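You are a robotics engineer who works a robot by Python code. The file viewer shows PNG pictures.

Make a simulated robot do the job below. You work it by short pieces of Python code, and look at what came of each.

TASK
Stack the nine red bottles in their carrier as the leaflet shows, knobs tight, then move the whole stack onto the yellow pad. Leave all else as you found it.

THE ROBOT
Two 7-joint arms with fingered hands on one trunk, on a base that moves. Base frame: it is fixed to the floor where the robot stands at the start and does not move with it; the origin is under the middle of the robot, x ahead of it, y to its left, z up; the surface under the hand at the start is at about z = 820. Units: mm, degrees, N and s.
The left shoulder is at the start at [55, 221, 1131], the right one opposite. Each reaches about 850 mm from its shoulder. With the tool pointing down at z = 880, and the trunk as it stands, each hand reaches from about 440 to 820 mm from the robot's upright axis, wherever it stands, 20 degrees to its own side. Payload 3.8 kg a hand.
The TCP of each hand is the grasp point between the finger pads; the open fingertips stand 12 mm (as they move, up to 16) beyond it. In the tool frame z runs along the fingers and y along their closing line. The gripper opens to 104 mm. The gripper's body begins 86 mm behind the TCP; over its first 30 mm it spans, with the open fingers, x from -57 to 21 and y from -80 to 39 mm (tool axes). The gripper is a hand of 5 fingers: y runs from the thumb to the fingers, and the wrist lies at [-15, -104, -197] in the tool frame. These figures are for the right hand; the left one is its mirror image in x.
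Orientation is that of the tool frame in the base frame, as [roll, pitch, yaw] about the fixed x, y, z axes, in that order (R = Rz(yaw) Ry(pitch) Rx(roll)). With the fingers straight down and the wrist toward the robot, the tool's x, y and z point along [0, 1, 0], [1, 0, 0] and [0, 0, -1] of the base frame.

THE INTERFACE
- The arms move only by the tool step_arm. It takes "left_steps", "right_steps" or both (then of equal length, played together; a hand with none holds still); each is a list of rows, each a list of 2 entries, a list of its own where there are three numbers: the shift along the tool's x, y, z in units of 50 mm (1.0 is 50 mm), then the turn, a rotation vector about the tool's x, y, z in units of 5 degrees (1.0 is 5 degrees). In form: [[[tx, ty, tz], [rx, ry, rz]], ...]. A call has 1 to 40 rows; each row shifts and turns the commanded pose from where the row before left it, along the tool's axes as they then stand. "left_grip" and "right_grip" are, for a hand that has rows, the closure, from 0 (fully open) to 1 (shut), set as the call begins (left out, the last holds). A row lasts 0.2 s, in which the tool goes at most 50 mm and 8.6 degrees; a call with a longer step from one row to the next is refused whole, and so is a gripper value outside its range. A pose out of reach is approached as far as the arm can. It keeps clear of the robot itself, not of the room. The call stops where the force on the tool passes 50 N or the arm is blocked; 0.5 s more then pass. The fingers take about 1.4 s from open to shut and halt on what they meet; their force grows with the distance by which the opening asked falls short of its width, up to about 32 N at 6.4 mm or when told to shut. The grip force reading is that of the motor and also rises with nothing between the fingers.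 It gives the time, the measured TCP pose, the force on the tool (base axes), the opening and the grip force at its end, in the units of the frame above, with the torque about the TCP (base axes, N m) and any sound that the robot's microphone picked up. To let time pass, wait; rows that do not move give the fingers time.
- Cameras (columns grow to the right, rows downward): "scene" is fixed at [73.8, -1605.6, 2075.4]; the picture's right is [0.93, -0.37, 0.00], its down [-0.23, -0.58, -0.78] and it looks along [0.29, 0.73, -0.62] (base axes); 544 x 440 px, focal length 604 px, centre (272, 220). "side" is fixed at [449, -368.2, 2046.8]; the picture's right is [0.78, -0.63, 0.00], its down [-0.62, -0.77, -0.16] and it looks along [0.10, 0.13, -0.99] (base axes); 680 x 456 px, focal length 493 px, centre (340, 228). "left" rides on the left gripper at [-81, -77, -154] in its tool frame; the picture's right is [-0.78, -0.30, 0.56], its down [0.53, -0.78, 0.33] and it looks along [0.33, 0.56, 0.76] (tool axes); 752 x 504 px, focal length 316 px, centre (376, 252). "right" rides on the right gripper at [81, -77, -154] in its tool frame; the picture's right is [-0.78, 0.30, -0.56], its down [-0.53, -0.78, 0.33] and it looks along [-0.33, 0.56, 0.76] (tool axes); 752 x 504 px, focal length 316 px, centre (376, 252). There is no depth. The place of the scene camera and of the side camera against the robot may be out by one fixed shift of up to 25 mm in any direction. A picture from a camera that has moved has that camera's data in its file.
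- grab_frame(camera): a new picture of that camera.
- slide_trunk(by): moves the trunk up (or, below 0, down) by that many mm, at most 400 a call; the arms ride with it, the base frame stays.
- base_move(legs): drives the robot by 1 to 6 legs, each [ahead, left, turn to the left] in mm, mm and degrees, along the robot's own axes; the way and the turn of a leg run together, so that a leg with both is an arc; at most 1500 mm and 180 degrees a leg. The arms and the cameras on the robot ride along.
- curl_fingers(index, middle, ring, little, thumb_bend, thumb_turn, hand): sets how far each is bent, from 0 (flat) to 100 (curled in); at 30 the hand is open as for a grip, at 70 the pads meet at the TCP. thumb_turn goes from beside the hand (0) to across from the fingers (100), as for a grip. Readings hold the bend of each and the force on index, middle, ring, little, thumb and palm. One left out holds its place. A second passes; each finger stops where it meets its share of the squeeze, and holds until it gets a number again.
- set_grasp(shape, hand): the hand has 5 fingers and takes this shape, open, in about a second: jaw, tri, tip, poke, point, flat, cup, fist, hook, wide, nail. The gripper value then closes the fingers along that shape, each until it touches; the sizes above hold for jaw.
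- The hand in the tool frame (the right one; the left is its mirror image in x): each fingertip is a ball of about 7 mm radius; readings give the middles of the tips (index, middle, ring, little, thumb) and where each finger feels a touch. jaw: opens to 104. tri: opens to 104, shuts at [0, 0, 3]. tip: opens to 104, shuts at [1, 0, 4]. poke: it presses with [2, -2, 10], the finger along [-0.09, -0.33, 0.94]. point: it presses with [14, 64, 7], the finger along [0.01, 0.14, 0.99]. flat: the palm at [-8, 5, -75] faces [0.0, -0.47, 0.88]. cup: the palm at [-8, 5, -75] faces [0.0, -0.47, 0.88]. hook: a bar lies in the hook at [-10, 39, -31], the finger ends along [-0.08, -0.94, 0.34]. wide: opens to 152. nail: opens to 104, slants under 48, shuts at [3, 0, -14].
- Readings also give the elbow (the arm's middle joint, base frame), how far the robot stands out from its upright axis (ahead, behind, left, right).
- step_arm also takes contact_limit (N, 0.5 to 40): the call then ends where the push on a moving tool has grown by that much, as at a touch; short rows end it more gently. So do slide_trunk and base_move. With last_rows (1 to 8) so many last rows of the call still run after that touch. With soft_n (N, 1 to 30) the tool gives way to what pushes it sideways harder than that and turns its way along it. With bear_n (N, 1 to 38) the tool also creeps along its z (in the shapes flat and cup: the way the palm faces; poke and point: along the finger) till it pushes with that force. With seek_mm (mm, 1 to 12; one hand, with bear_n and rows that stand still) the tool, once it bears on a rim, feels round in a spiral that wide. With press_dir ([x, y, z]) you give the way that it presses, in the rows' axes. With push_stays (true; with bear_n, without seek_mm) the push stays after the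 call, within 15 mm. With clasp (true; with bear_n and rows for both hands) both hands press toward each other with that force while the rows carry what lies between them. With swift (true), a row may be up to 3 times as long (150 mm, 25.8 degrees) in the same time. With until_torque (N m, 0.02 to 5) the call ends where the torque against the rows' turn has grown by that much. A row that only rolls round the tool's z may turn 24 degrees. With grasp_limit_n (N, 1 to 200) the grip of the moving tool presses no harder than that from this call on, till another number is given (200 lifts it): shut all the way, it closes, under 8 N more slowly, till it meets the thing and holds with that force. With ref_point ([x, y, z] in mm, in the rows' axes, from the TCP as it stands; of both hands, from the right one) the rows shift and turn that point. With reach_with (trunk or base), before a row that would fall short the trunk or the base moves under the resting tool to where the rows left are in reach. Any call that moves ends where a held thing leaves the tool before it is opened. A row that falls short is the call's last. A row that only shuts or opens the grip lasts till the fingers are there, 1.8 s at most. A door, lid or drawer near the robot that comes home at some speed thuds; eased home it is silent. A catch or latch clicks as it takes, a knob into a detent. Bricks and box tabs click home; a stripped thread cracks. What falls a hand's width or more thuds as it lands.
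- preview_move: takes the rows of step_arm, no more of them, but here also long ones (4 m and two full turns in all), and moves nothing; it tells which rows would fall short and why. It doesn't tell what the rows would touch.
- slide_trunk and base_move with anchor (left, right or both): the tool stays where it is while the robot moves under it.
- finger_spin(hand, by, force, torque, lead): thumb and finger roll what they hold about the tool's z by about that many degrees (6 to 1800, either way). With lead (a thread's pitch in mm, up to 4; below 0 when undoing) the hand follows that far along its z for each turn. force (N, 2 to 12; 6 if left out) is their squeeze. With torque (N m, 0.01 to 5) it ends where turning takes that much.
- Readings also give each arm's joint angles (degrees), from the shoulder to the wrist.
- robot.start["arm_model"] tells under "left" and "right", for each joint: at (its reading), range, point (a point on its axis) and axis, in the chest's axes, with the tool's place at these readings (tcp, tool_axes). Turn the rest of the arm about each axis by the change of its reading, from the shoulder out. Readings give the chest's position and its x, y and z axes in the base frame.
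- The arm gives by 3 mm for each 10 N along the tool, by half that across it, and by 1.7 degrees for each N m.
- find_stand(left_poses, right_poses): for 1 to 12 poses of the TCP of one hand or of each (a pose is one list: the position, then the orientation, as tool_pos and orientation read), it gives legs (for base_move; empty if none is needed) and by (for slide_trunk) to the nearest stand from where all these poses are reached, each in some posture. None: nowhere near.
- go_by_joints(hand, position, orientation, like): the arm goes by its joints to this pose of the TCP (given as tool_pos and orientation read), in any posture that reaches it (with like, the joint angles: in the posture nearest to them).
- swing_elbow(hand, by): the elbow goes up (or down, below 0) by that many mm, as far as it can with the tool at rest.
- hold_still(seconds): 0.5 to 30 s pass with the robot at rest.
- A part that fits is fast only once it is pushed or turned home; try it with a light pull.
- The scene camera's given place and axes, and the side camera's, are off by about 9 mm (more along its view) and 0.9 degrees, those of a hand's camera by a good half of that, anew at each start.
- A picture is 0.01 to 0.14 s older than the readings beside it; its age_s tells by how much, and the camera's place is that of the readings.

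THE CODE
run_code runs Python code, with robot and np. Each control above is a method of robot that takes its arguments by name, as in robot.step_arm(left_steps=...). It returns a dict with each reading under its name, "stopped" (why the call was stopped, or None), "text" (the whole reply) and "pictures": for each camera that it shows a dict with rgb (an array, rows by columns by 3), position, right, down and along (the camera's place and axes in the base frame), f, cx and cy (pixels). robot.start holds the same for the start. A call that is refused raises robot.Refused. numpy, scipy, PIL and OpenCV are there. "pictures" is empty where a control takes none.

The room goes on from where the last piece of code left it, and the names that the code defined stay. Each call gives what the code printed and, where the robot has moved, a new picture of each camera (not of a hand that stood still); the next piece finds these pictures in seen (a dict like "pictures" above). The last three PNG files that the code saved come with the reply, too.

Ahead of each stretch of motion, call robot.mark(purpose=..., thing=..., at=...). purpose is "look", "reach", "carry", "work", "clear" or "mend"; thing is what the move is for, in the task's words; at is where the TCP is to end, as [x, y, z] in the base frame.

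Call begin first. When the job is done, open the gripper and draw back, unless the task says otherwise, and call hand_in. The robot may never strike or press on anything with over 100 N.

Request:
begin()

```text
The code runs in /workdir/runs/start0.
clock: 0.0
left_tool_pos: [545.3, 195.5, 1112.8]
left_orientation: [180.0, -0.1, 90.0]
left_ft_force: [0.6, -0.8, 0.9]
left_torque: [-0.02, 0.0, 0.04]
left_finger_gap: 103.7
left_finger_force: 0.1
left_shape: jaw
left_bend: [30.0, 30.0, 30.0, 30.0, 30.0, 97.0]
left_finger forces: [0.0, 0.1, 0.0, 0.0, 0.0, 0.0]
left_fingertips: [[-5.7, 57.9, 2.0], [11.3, 59.6, 3.9], [27.8, 60.2, 0.7], [42.7, 57.1, -19.1], [-0.2, -58.8, 2.0]]
left_joint angles: [82.3, 40.1, -36.9, 104.9, 54.2, -108.3, 39.9]
left_elbow: [285.4, 395.1, 1087.0]
right_tool_pos: [462.7, -183.0, 1109.2]
right_orientation: [-180.0, 0.1, 90.1]
right_ft_force: [-0.1, -0.1, -0.6]
right_torque: [0.02, -0.02, -0.01]
right_finger_gap: 104.0
right_finger_force: 0.1
right_shape: jaw
right_bend: [30.0, 30.0, 30.0, 30.0, 30.0, 97.0]
right_finger forces: [0.0, 0.1, 0.1, 0.0, 0.0, 0.0]
right_fingertips: [[5.3, 58.0, 3.4], [-11.3, 58.7, 3.8], [-28.5, 59.4, -0.2], [-42.3, 57.2, -19.0], [0.6, -58.5, 1.7]]
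right_joint angles: [86.1, 51.8, -42.0, 122.8, -112.2, 108.6, -125.3]
right_elbow: [250.7, -439.0, 1109.1]
trunk travel left (down, up): [-211.0, 246.0]
robot x, y, heading: [3.6, 3.4, -0.3]
stands out: [622.0, 316.0, 475.0, 516.0]
chest position: [15.9, 1.1, 1136.6]
chest axes: [[0.9873, 0.0, -0.1586], [0.0, 1.0, 0.0], [0.1586, 0.0, 0.9873]]
at 0 s; pictures: scene, right, left, side
```

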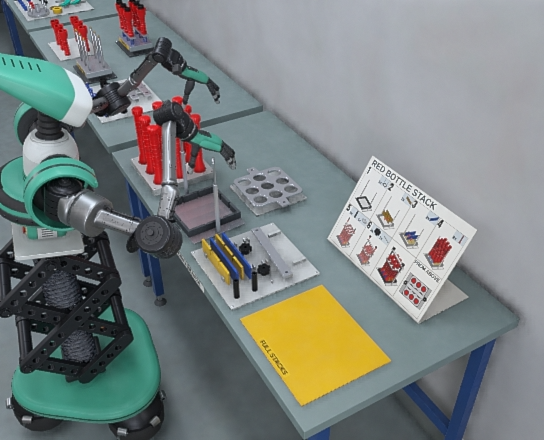

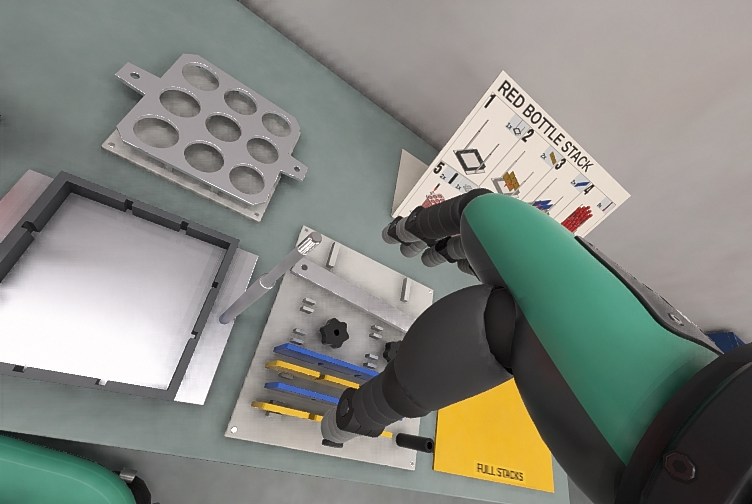

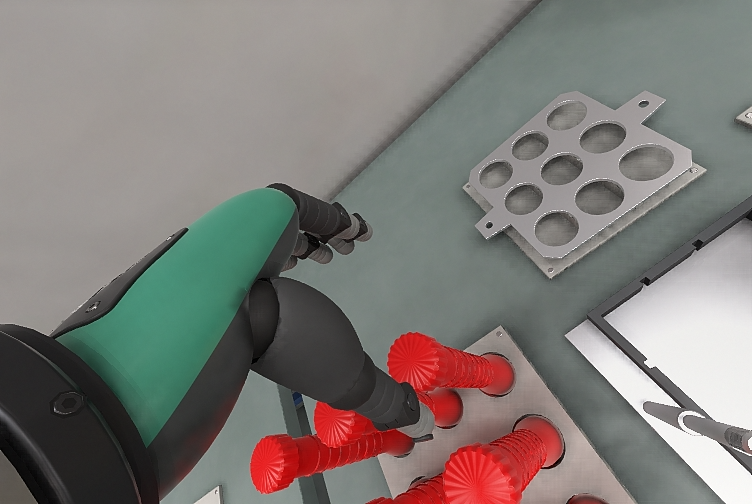

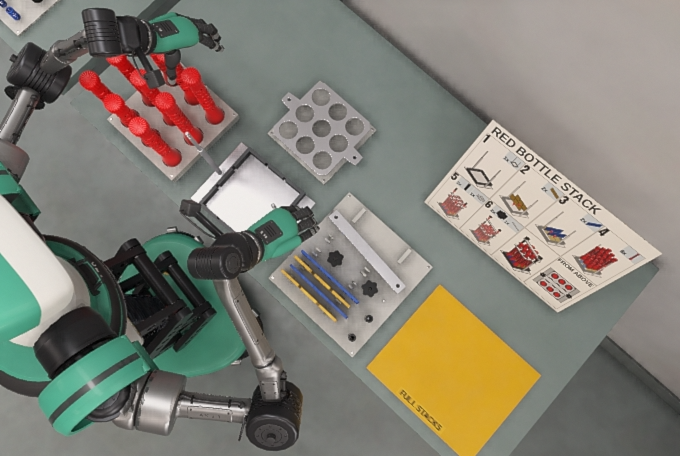

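```python
import numpy as np, cv2
from PIL import Image
P=robot.start['pictures']
for k,v in P.items():
    print(k,{a:(b if a!='rgb' else b.shape) for a,b in v.items()})
    Image.fromarray(v['rgb']).save(f'start_{k}.png')
def crop(img,x0,y0,x1,y1,s,name):
    im=Image.fromarray(img[y0:y1,x0:x1]).resize(((x1-x0)*s,(y1-y0)*s),Image.BICUBIC); im.save(name)
crop(P['scene']['rgb'],320,145,490,330,6,'a.png')
crop(P['side']['rgb'],415,110,670,320,5,'b.png')
crop(P['right']['rgb'],380,60,640,260,5,'c.png')
print(robot.start.keys())
print(robot.start['arm_model'])
```

```text
scene {'position': array([   73.8, -1605.6,  2075.4]), 'right': array([ 0.9304, -0.3667,  0.    ]), 'down': array([-0.2288, -0.5806, -0.7814]), 'along': array([ 0.2865,  0.727 , -0.6241]), 'f': 604.4, 'cx': 272.0, 'cy': 220.0, 'age_s': 0.094, 'rgb': (440, 544, 3)}
right {'position': array([ 385.5, -101.8, 1262.6]), 'right': array([ 0.2969, -0.7759,  0.5566]), 'down': array([-0.7772, -0.535 , -0.3312]), 'along': array([ 0.5548, -0.3342, -0.7619]), 'f': 316.5, 'cx': 376.0, 'cy': 252.0, 'age_s': 0.028, 'rgb': (504, 752, 3)}
left {'position': array([ 469.6,  113.9, 1267.1]), 'right': array([-0.2969, -0.7768, -0.5553]), 'down': array([-0.7766,  0.5349, -0.3329]), 'along': array([ 0.5555,  0.3325, -0.7621]), 'f': 316.5, 'cx': 376.0, 'cy': 252.0, 'age_s': 0.026, 'rgb': (504, 752, 3)}
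side {'position': array([ 449. , -368.2, 2046.8]), 'right': array([ 0.7775, -0.6289,  0.    ]), 'down': array([-0.6206, -0.7671, -0.1627]), 'along': array([ 0.1023,  0.1265, -0.9867]), 'f': 493.1, 'cx': 340.0, 'cy': 228.0, 'age_s': 0.089, 'rgb': (456, 680, 3)}
dict_keys(['stopped', 'text', 'clock', 'left_tool_pos', 'left_orientation', 'left_ft_force', 'left_torque', 'left_finger_gap', 'left_finger_force', 'left_shape', 'left_bend', 'left_finger forces', 'left_fingertips', 'left_joint angles', 'left_elbow', 'right_tool_pos', 'right_orientation', 'right_ft_force', 'right_torque', 'right_finger_gap', 'right_finger_force', 'right_shape', 'right_bend', 'right_finger forces', 'right_fingertips', 'right_joint angles', 'right_elbow', 'trunk travel left (down, up)', 'robot x, y, heading', 'stands out', 'chest position', 'chest axes', 'pictures', 'arm_model'])
{'left': {'at': [82.28, 40.1, -36.87, 104.94, 54.2, -108.31, 39.94], 'range': [[-66.0, 170.0], [-23.0, 147.0], [-147.0, 147.0], [2.0, 144.0], [-164.0, 164.0], [-115.0, 115.0], [-172.0, 172.0]], 'point': [[39.6, 152.1, 0.2], [39.6, 221.1, 0.2], [106.1, 277.5, -8.8], [275.5, 395.6, -7.8], [330.1, 346.6, 72.8], [392.1, 210.6, 238.4], [431.8, 210.6, 200.3]], 'axis': [[0.0, -1.0, 0.0], [0.134, 0.0, 0.991], [-0.758, -0.6441, 0.1025], [0.4303, -0.612, -0.6636], [-0.2782, 0.6094, -0.7424], [-0.4449, -0.7668, -0.4627], [-0.7208, -0.0001, 0.6931]], 'slides': [False, False, False, False, False, False, False], 'tcp': [526.5, 195.7, 60.2], 'tool_axes': [[-0.0002, 1.0, -0.0001], [0.9874, 0.0002, 0.1585], [0.1585, 0.0, -0.9874]]}, 'right': {'at': [86.08, 51.85, -41.99, 122.84, -112.15, 108.61, -125.28], 'range': [[-66.0, 170.0], [-23.0, 147.0], [-147.0, 147.0], [2.0, 144.0], [-164.0, 164.0], [-115.0, 115.0], [-172.0, 172.0]], 'point': [[39.6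, -152.1, 0.2], [39.6, -221.1, 0.2], [93.6, -290.0, -3.5], [236.6, -438.5, 8.8], [276.9, -370.2, 83.7], [310.2, -197.7, 221.1], [349.8, -197.7, 182.9]], 'axis': [[0.0, -1.0, 0.0], [-0.068, 0.0, -0.9977], [0.6163, -0.7864, -0.042], [-0.5376, -0.4591, 0.7072], [0.1493, 0.7736, 0.6158], [-0.5659, 0.5776, -0.5884], [0.7208, 0.0001, -0.6931]], 'slides': [False, False, False, False, False, False, False], 'tcp': [444.5, -182.7, 42.9], 'tool_axes': [[0.0, 1.0, 0.0001], [0.9874, 0.0, 0.1585], [0.1585, 0.0001, -0.9874]]}}
at 0 s; pictures: a.png, b.png, c.png
```

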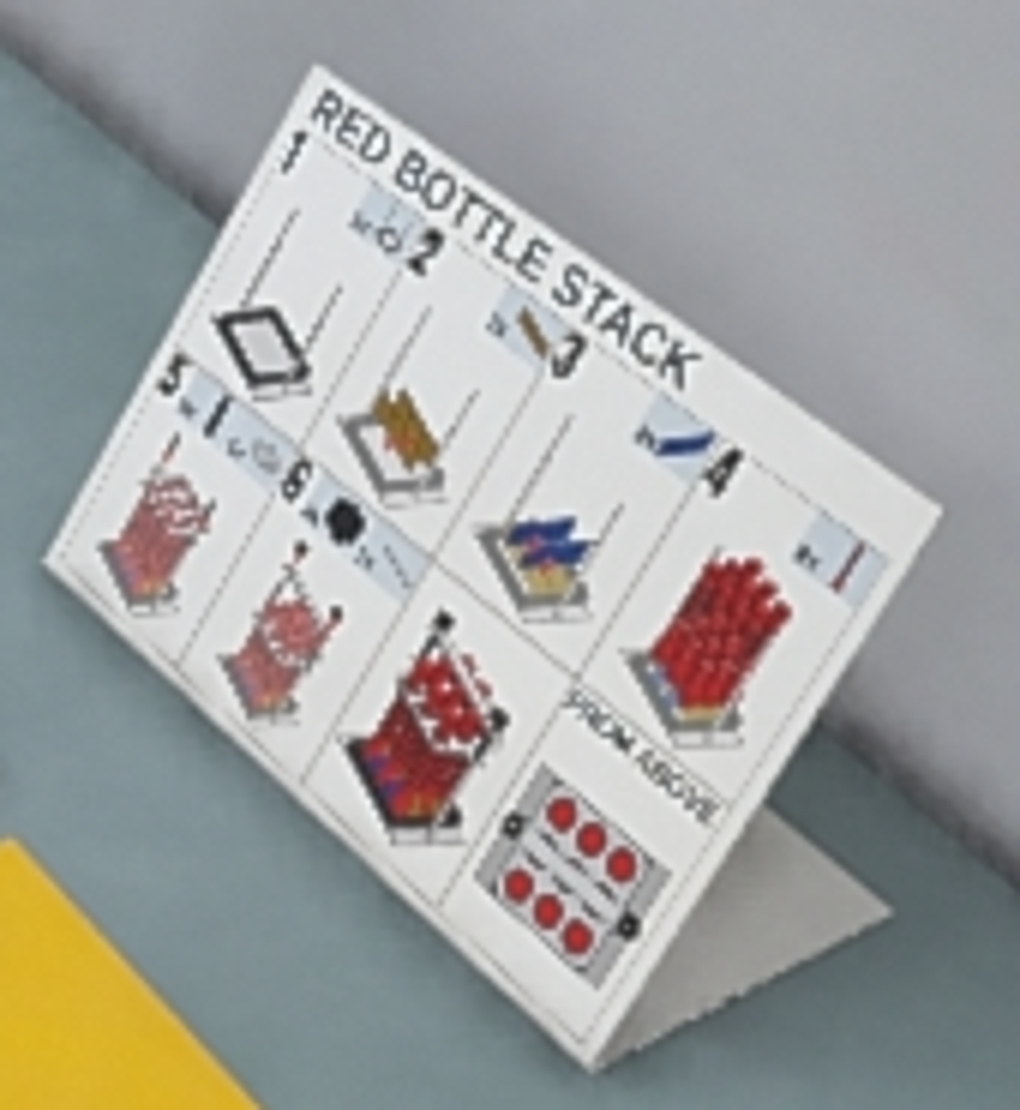

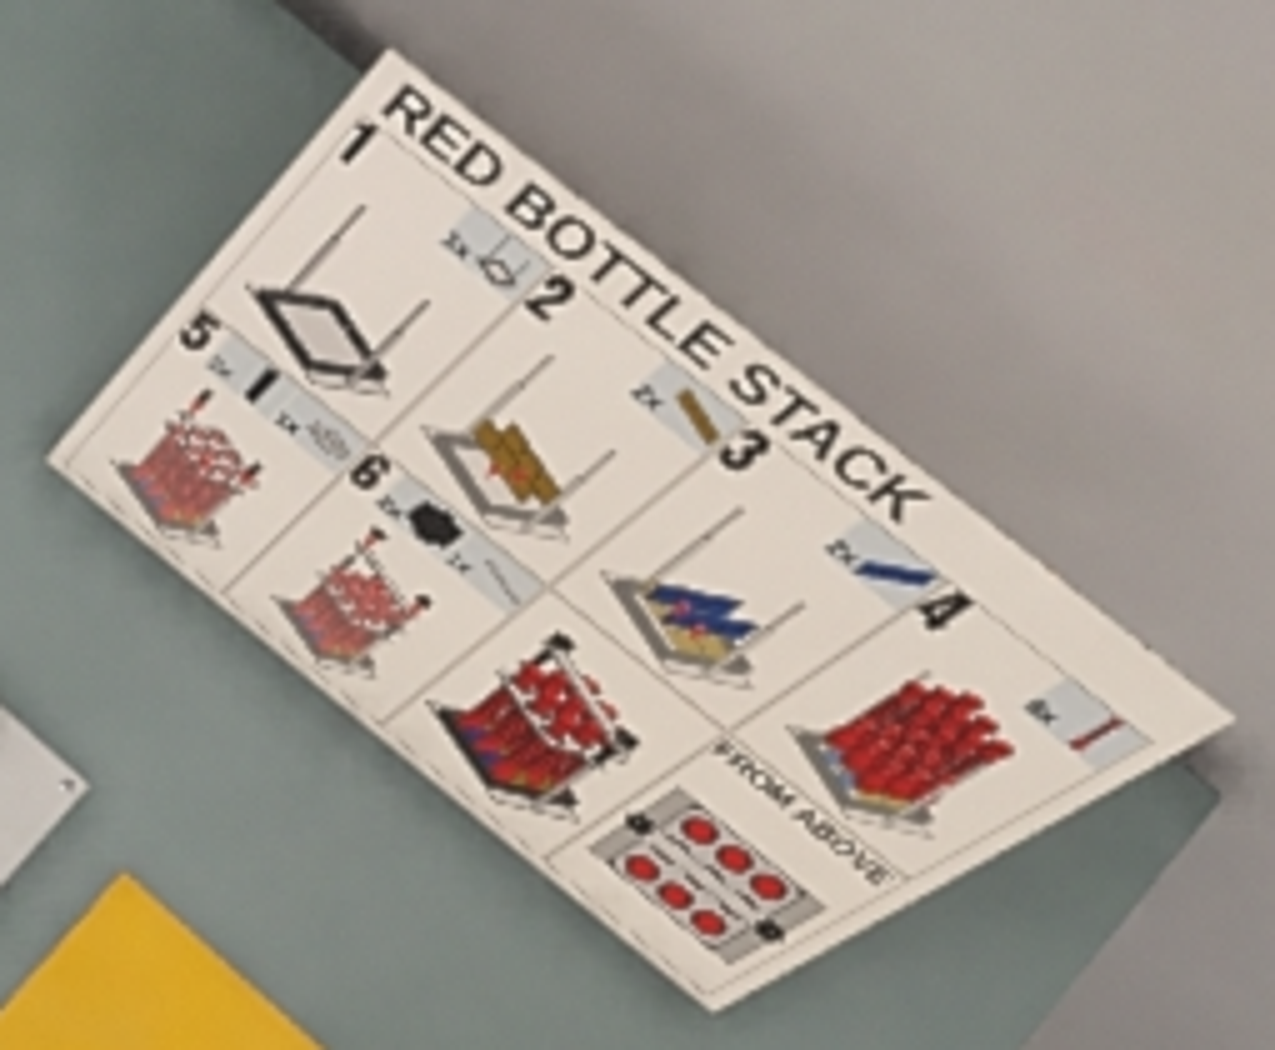

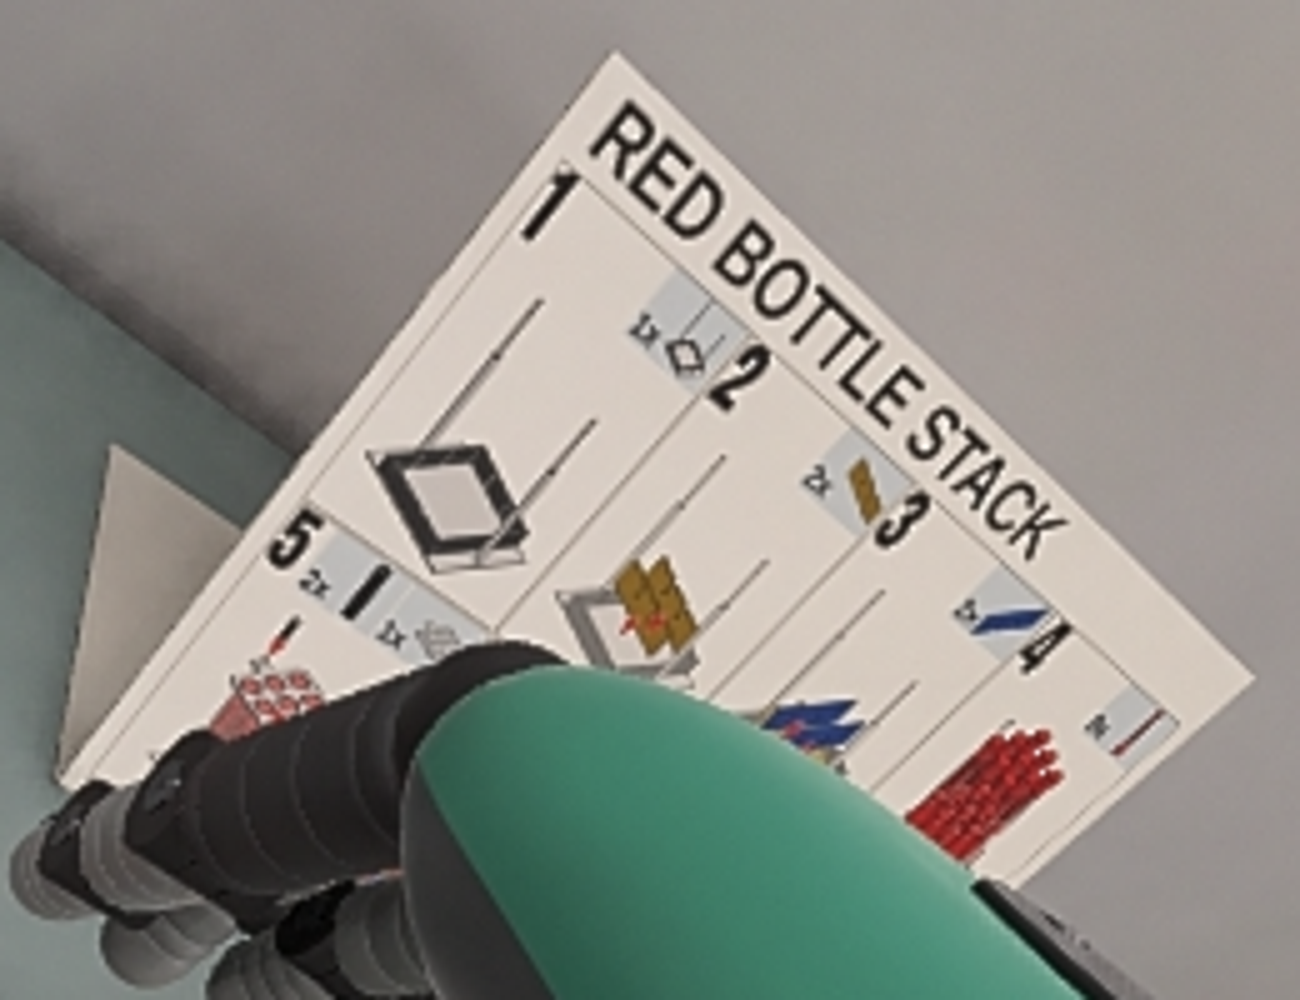

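```python
def grab(cam,n=1):
    ims=[]
    for i in range(n):
        r=robot.grab_frame(camera=cam)
        p=r['pictures'][cam]
        ims.append(p['rgb'].astype(np.float32))
    p=dict(p); p['rgb']=np.clip(np.mean(ims,0)+0.5,0,255).astype(np.uint8); p['fl']=np.mean(ims,0)
    return p
S0={c:grab(c,8) for c in ['scene','side','right','left']}
def rect(img,pts,W,H,name):
    M=cv2.getPerspectiveTransform(np.float32(pts),np.float32([[0,0],[W,0],[W,H],[0,H]]))
    o=cv2.warpPerspective(img,M,(W,H),flags=cv2.INTER_CUBIC)
    Image.fromarray(o).save(name); return o
rect(S0['side']['rgb'],[[415+388/5,110+48/5],[415+1235/5,110+718/5],[415+715/5,110+1012/5],[415+46/5,110+458/5]],1500,1050,'a.png')
rect(S0['scene']['rgb'],[[320+315/6,145+64/6],[320+942/6,145+510/6],[320+592/6,145+1075/6],[320+42/6,145+565/6]],1500,1050,'b.png')
crop(S0['side']['rgb'],170,60,450,370,4,'c.png')
print(robot.grab_frame(camera='side').keys())
```

```text
dict_keys(['stopped', 'text', 'taken', 'pictures'])
at 0 s; pictures: a.png, b.png, c.png
```

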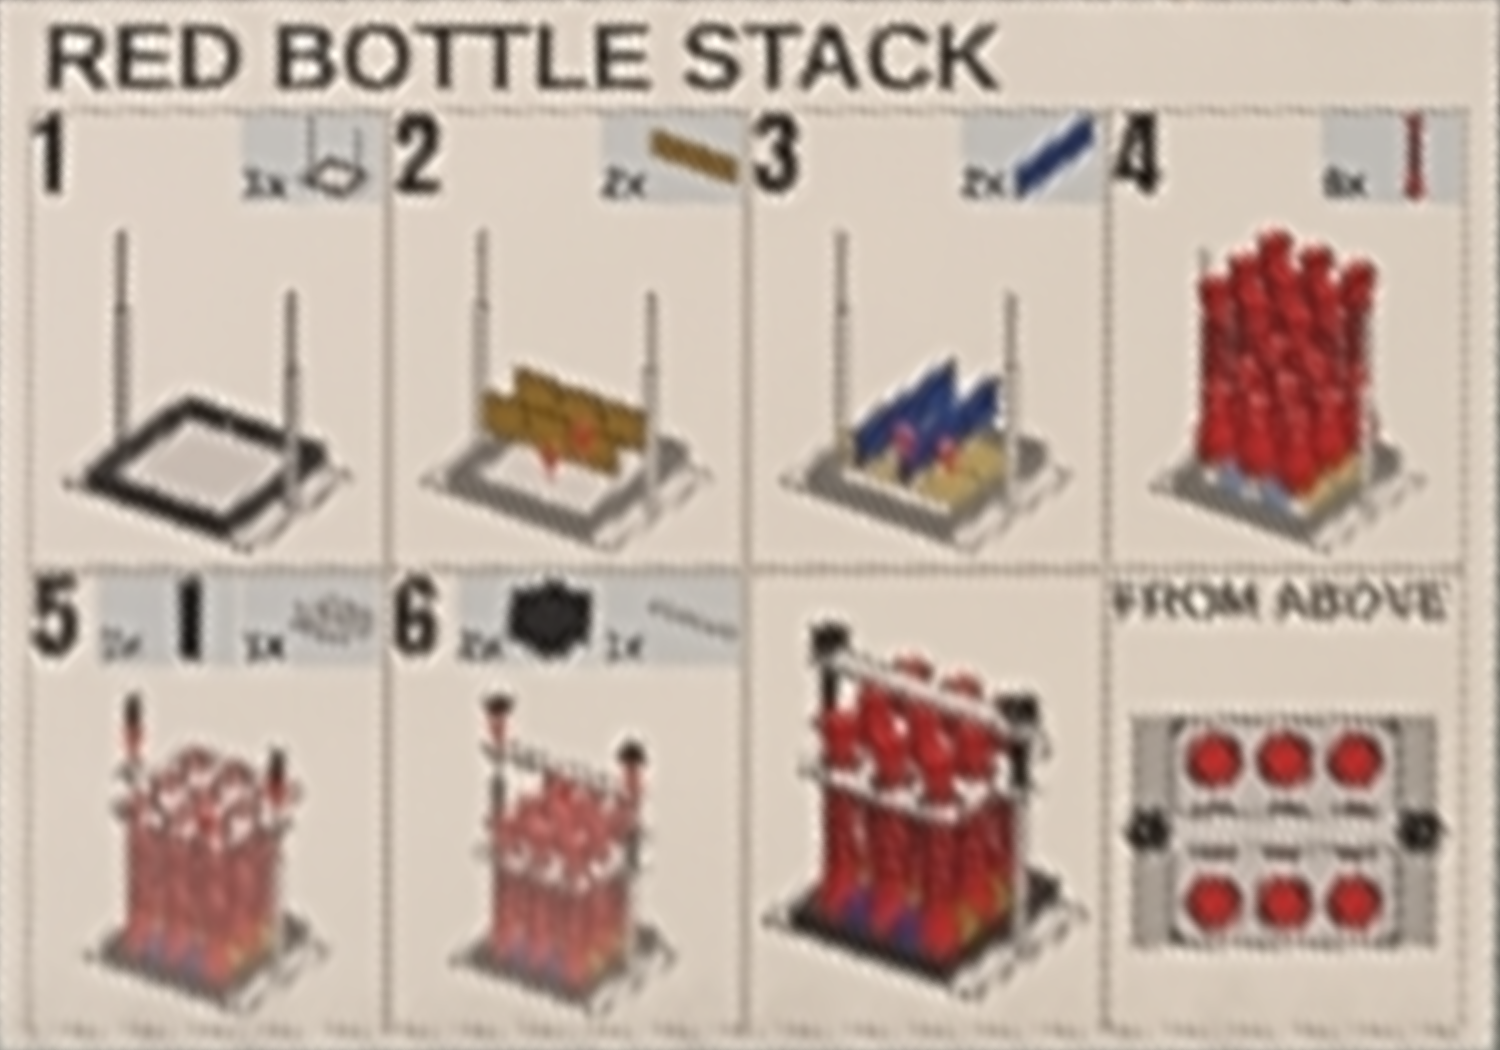

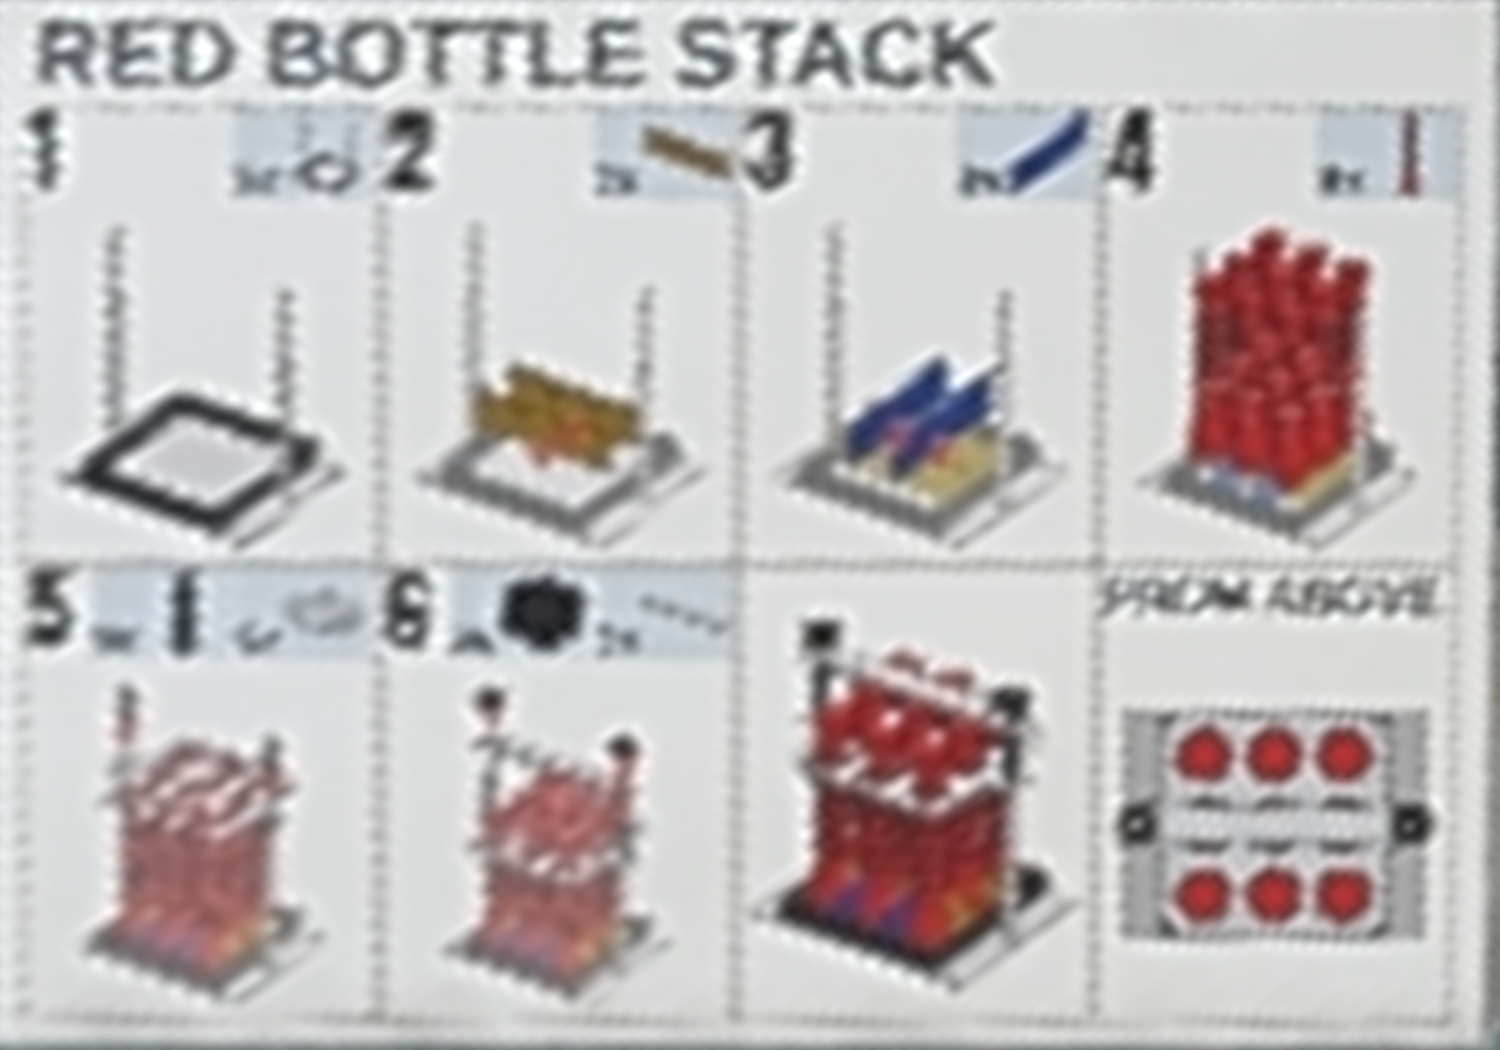

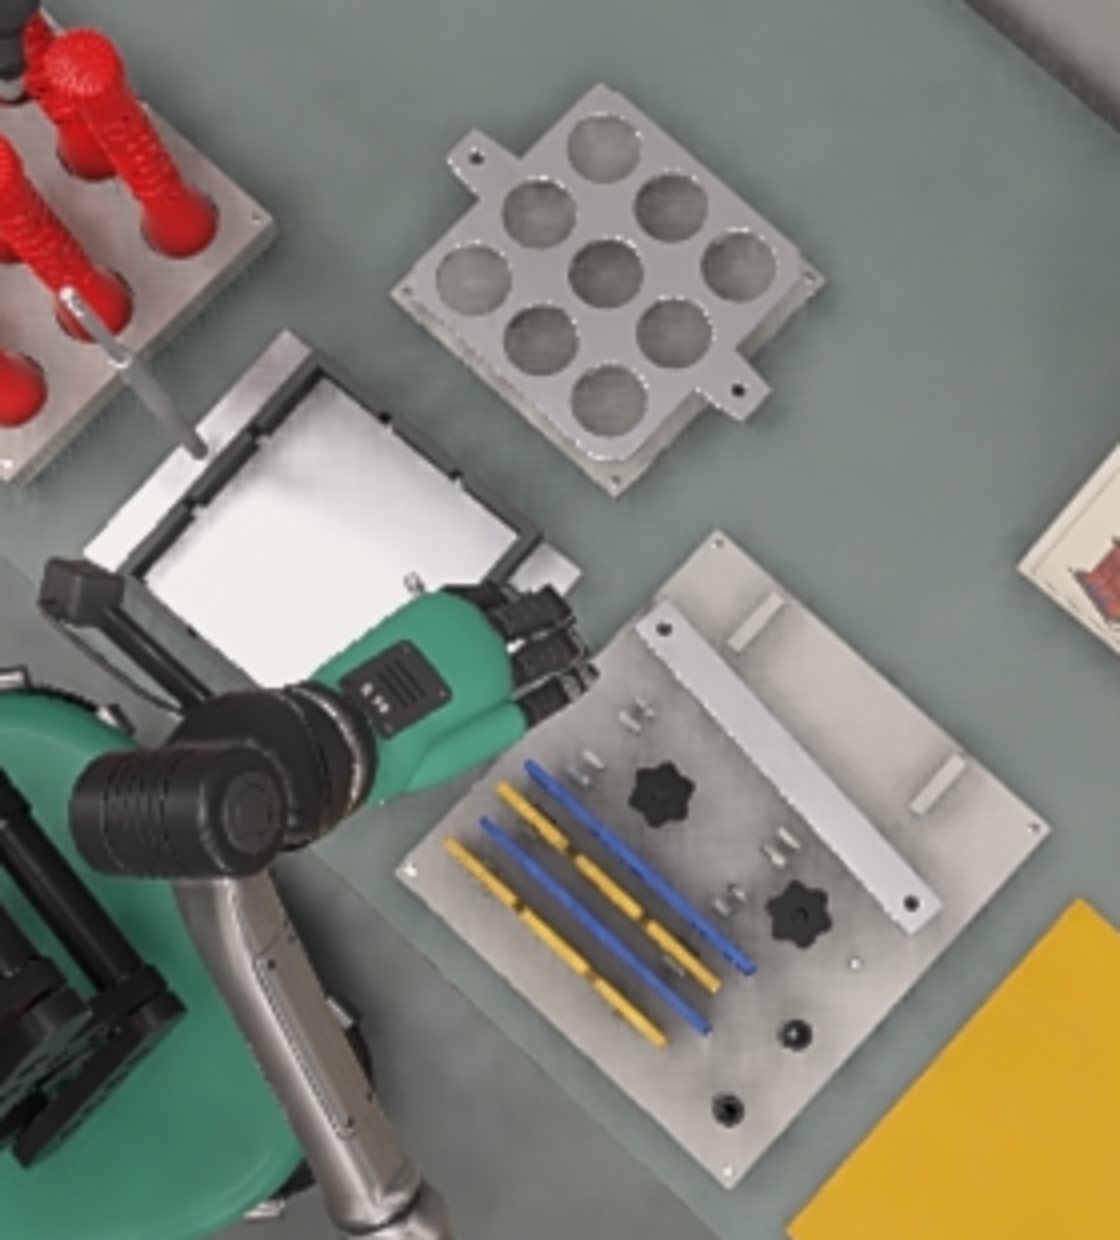

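```python
crop(S0['right']['rgb'],210,210,460,490,5,'a.png')
crop(S0['right']['rgb'],0,150,280,430,5,'b.png')
crop(S0['scene']['rgb'],110,80,340,320,6,'c.png')
```

```text
at 0 s; pictures: a.png, b.png, c.png
```

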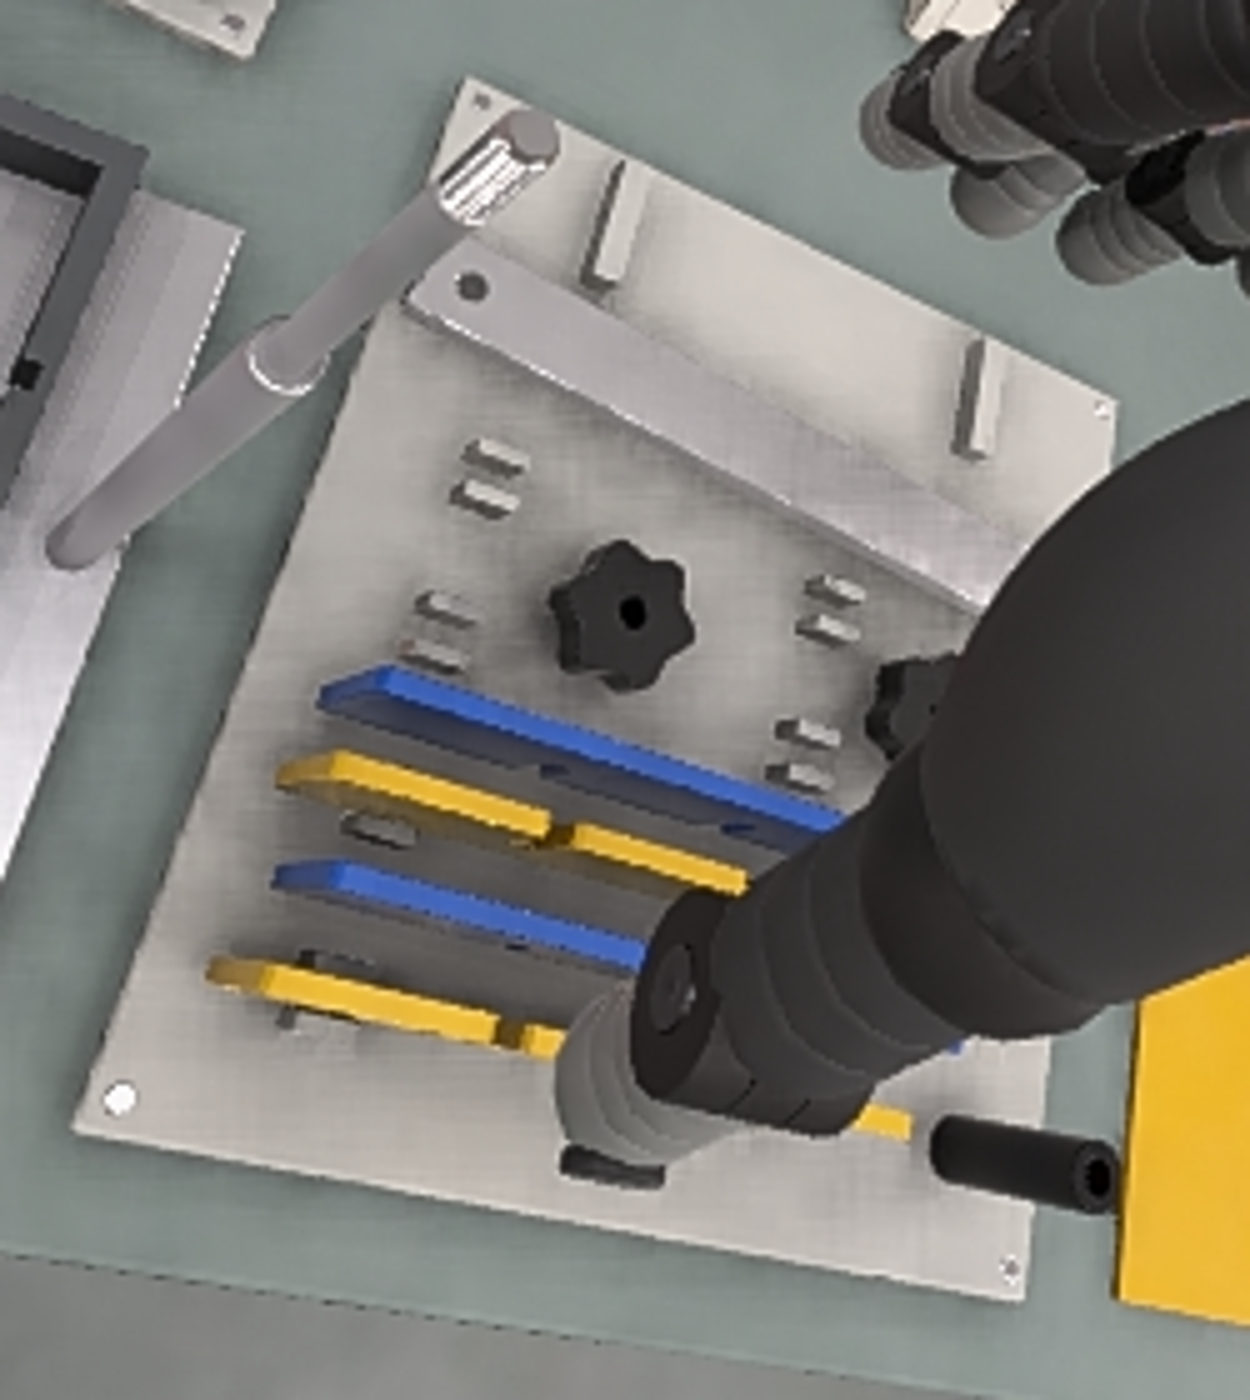

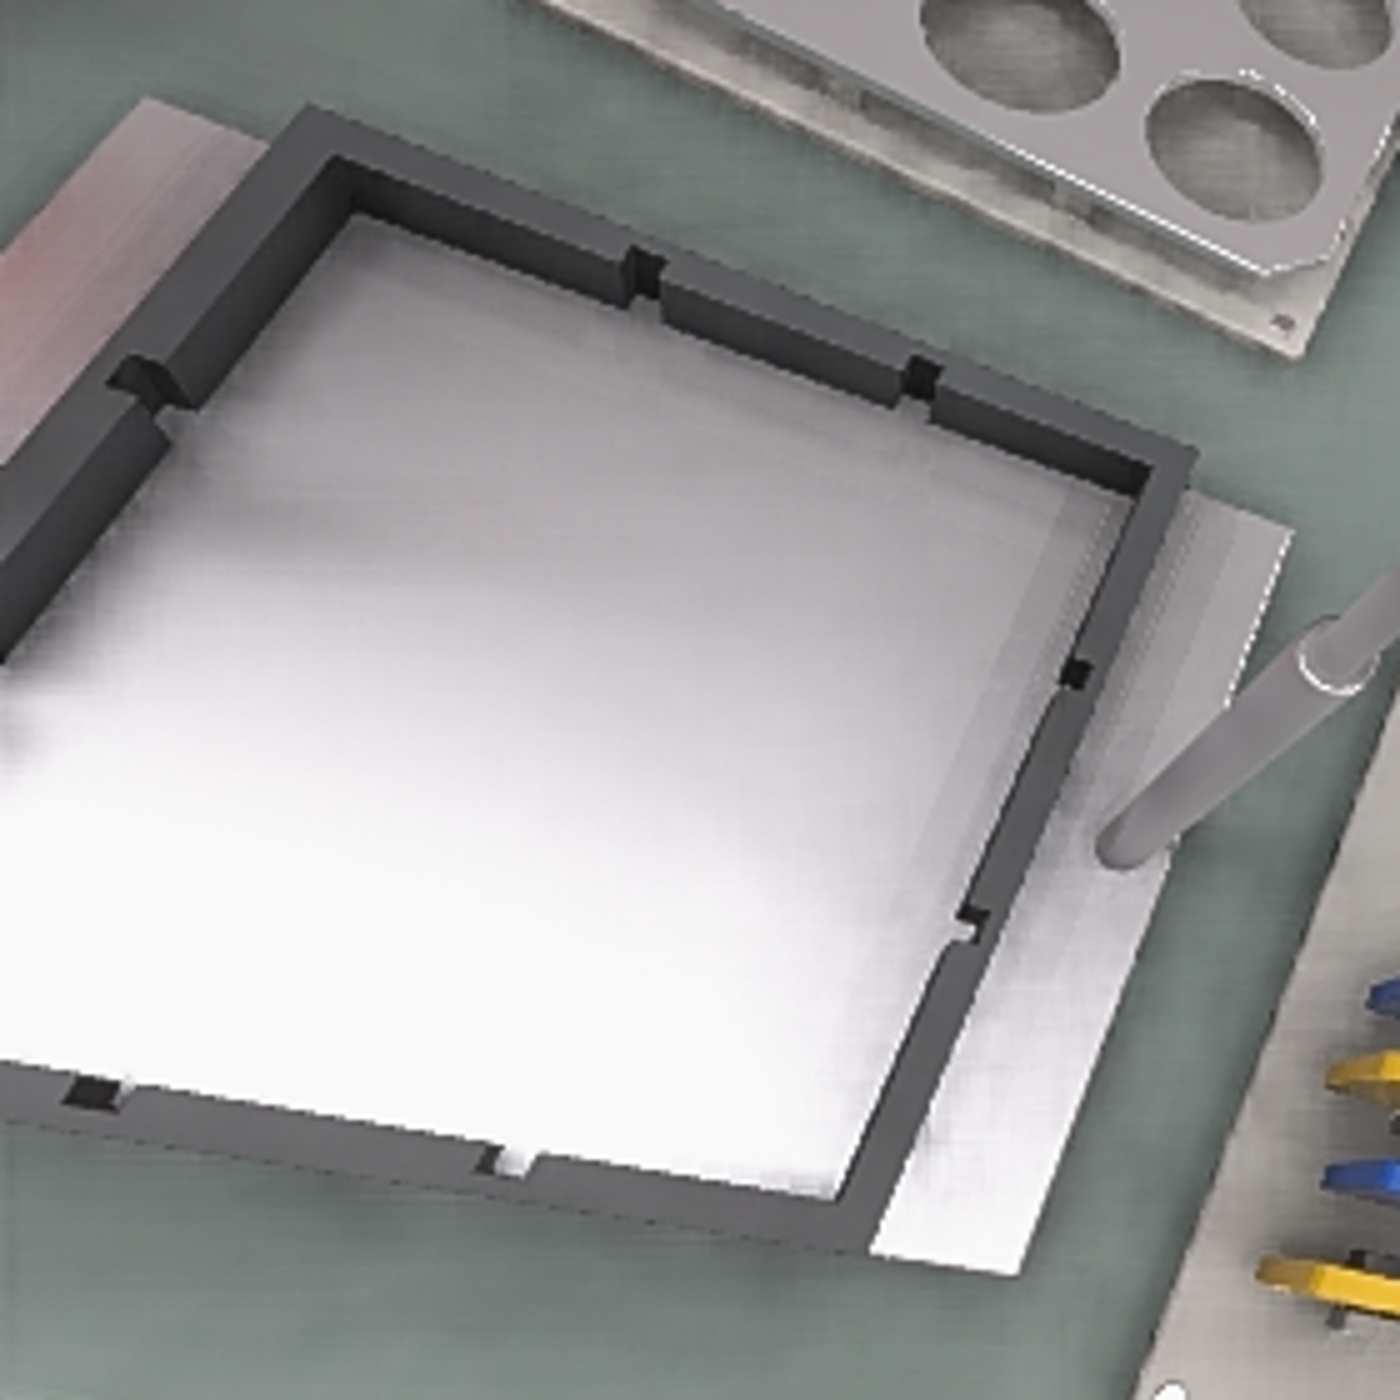

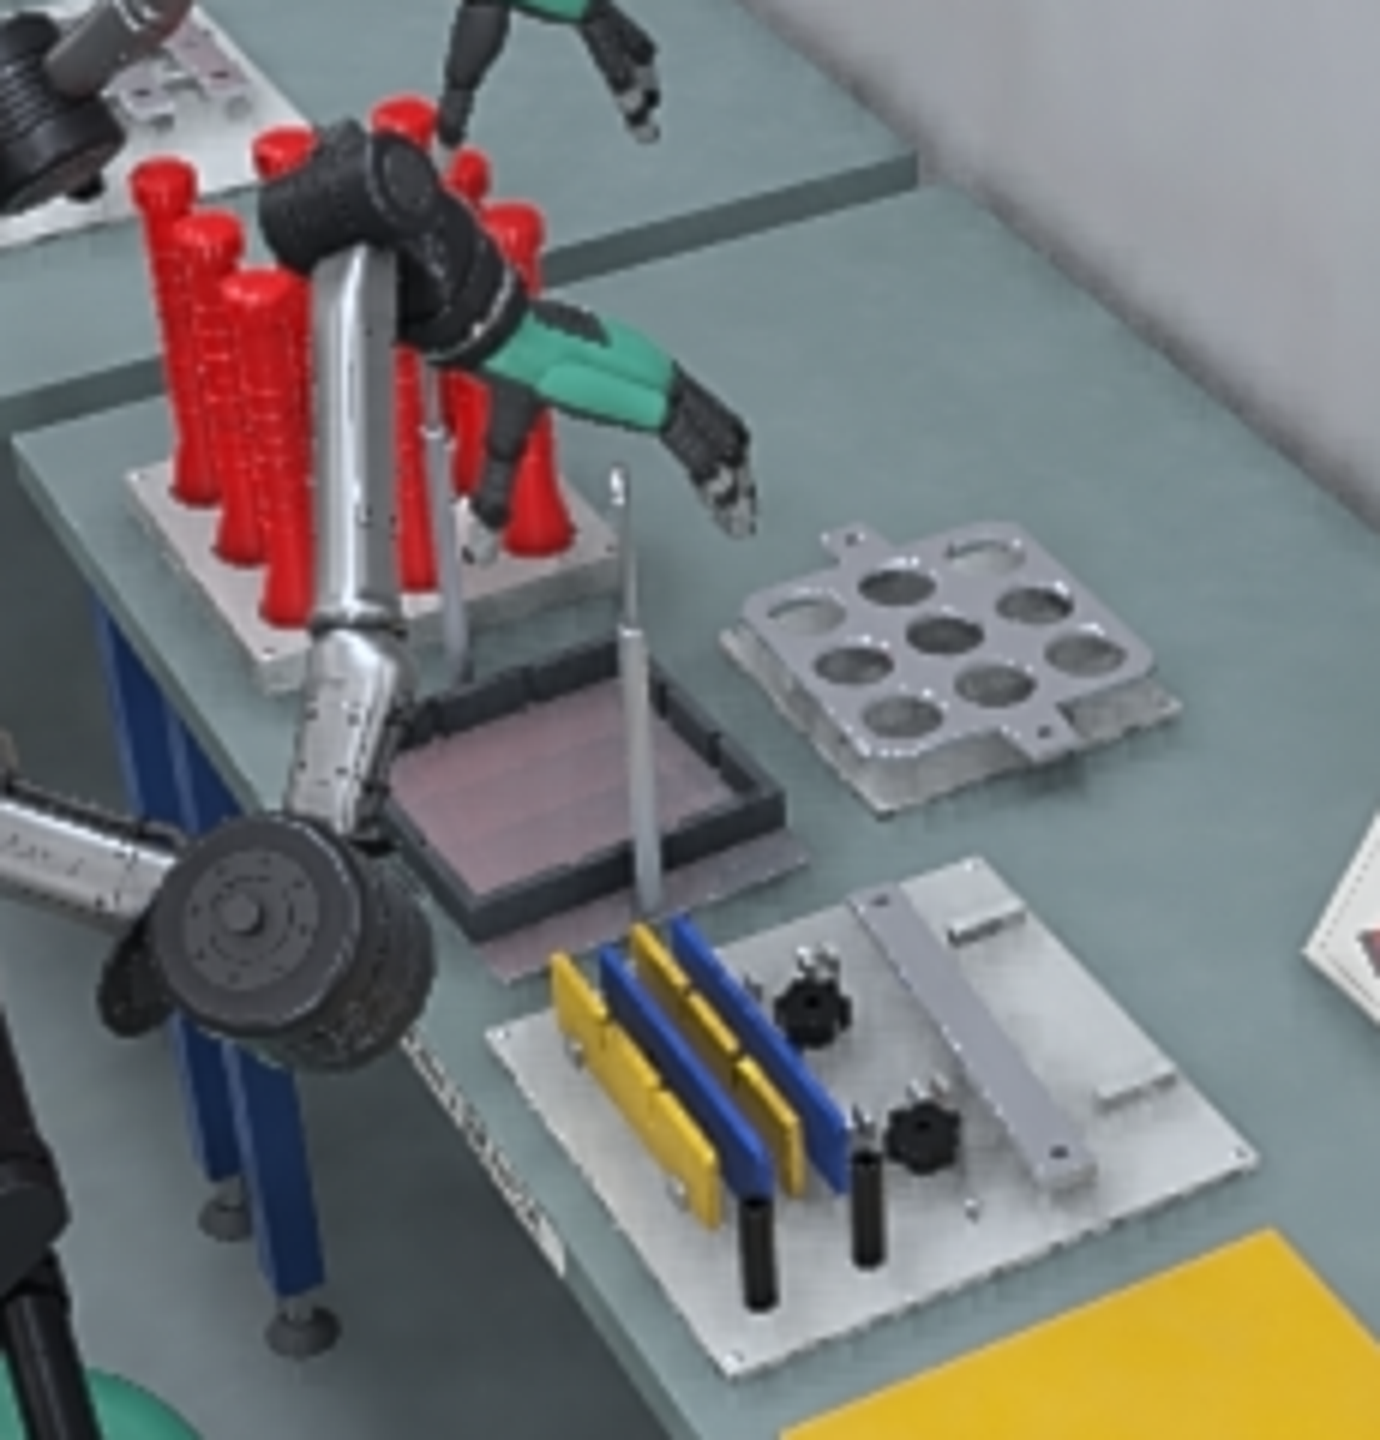

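```python
crop(S0['left']['rgb'],440,70,752,300,4,'a.png')
crop(S0['left']['rgb'],230,290,752,504,3,'b.png')
crop(S0['side']['rgb'],60,30,270,200,6,'c.png')
```

```text
at 0 s; pictures: a.png, b.png, c.png
```

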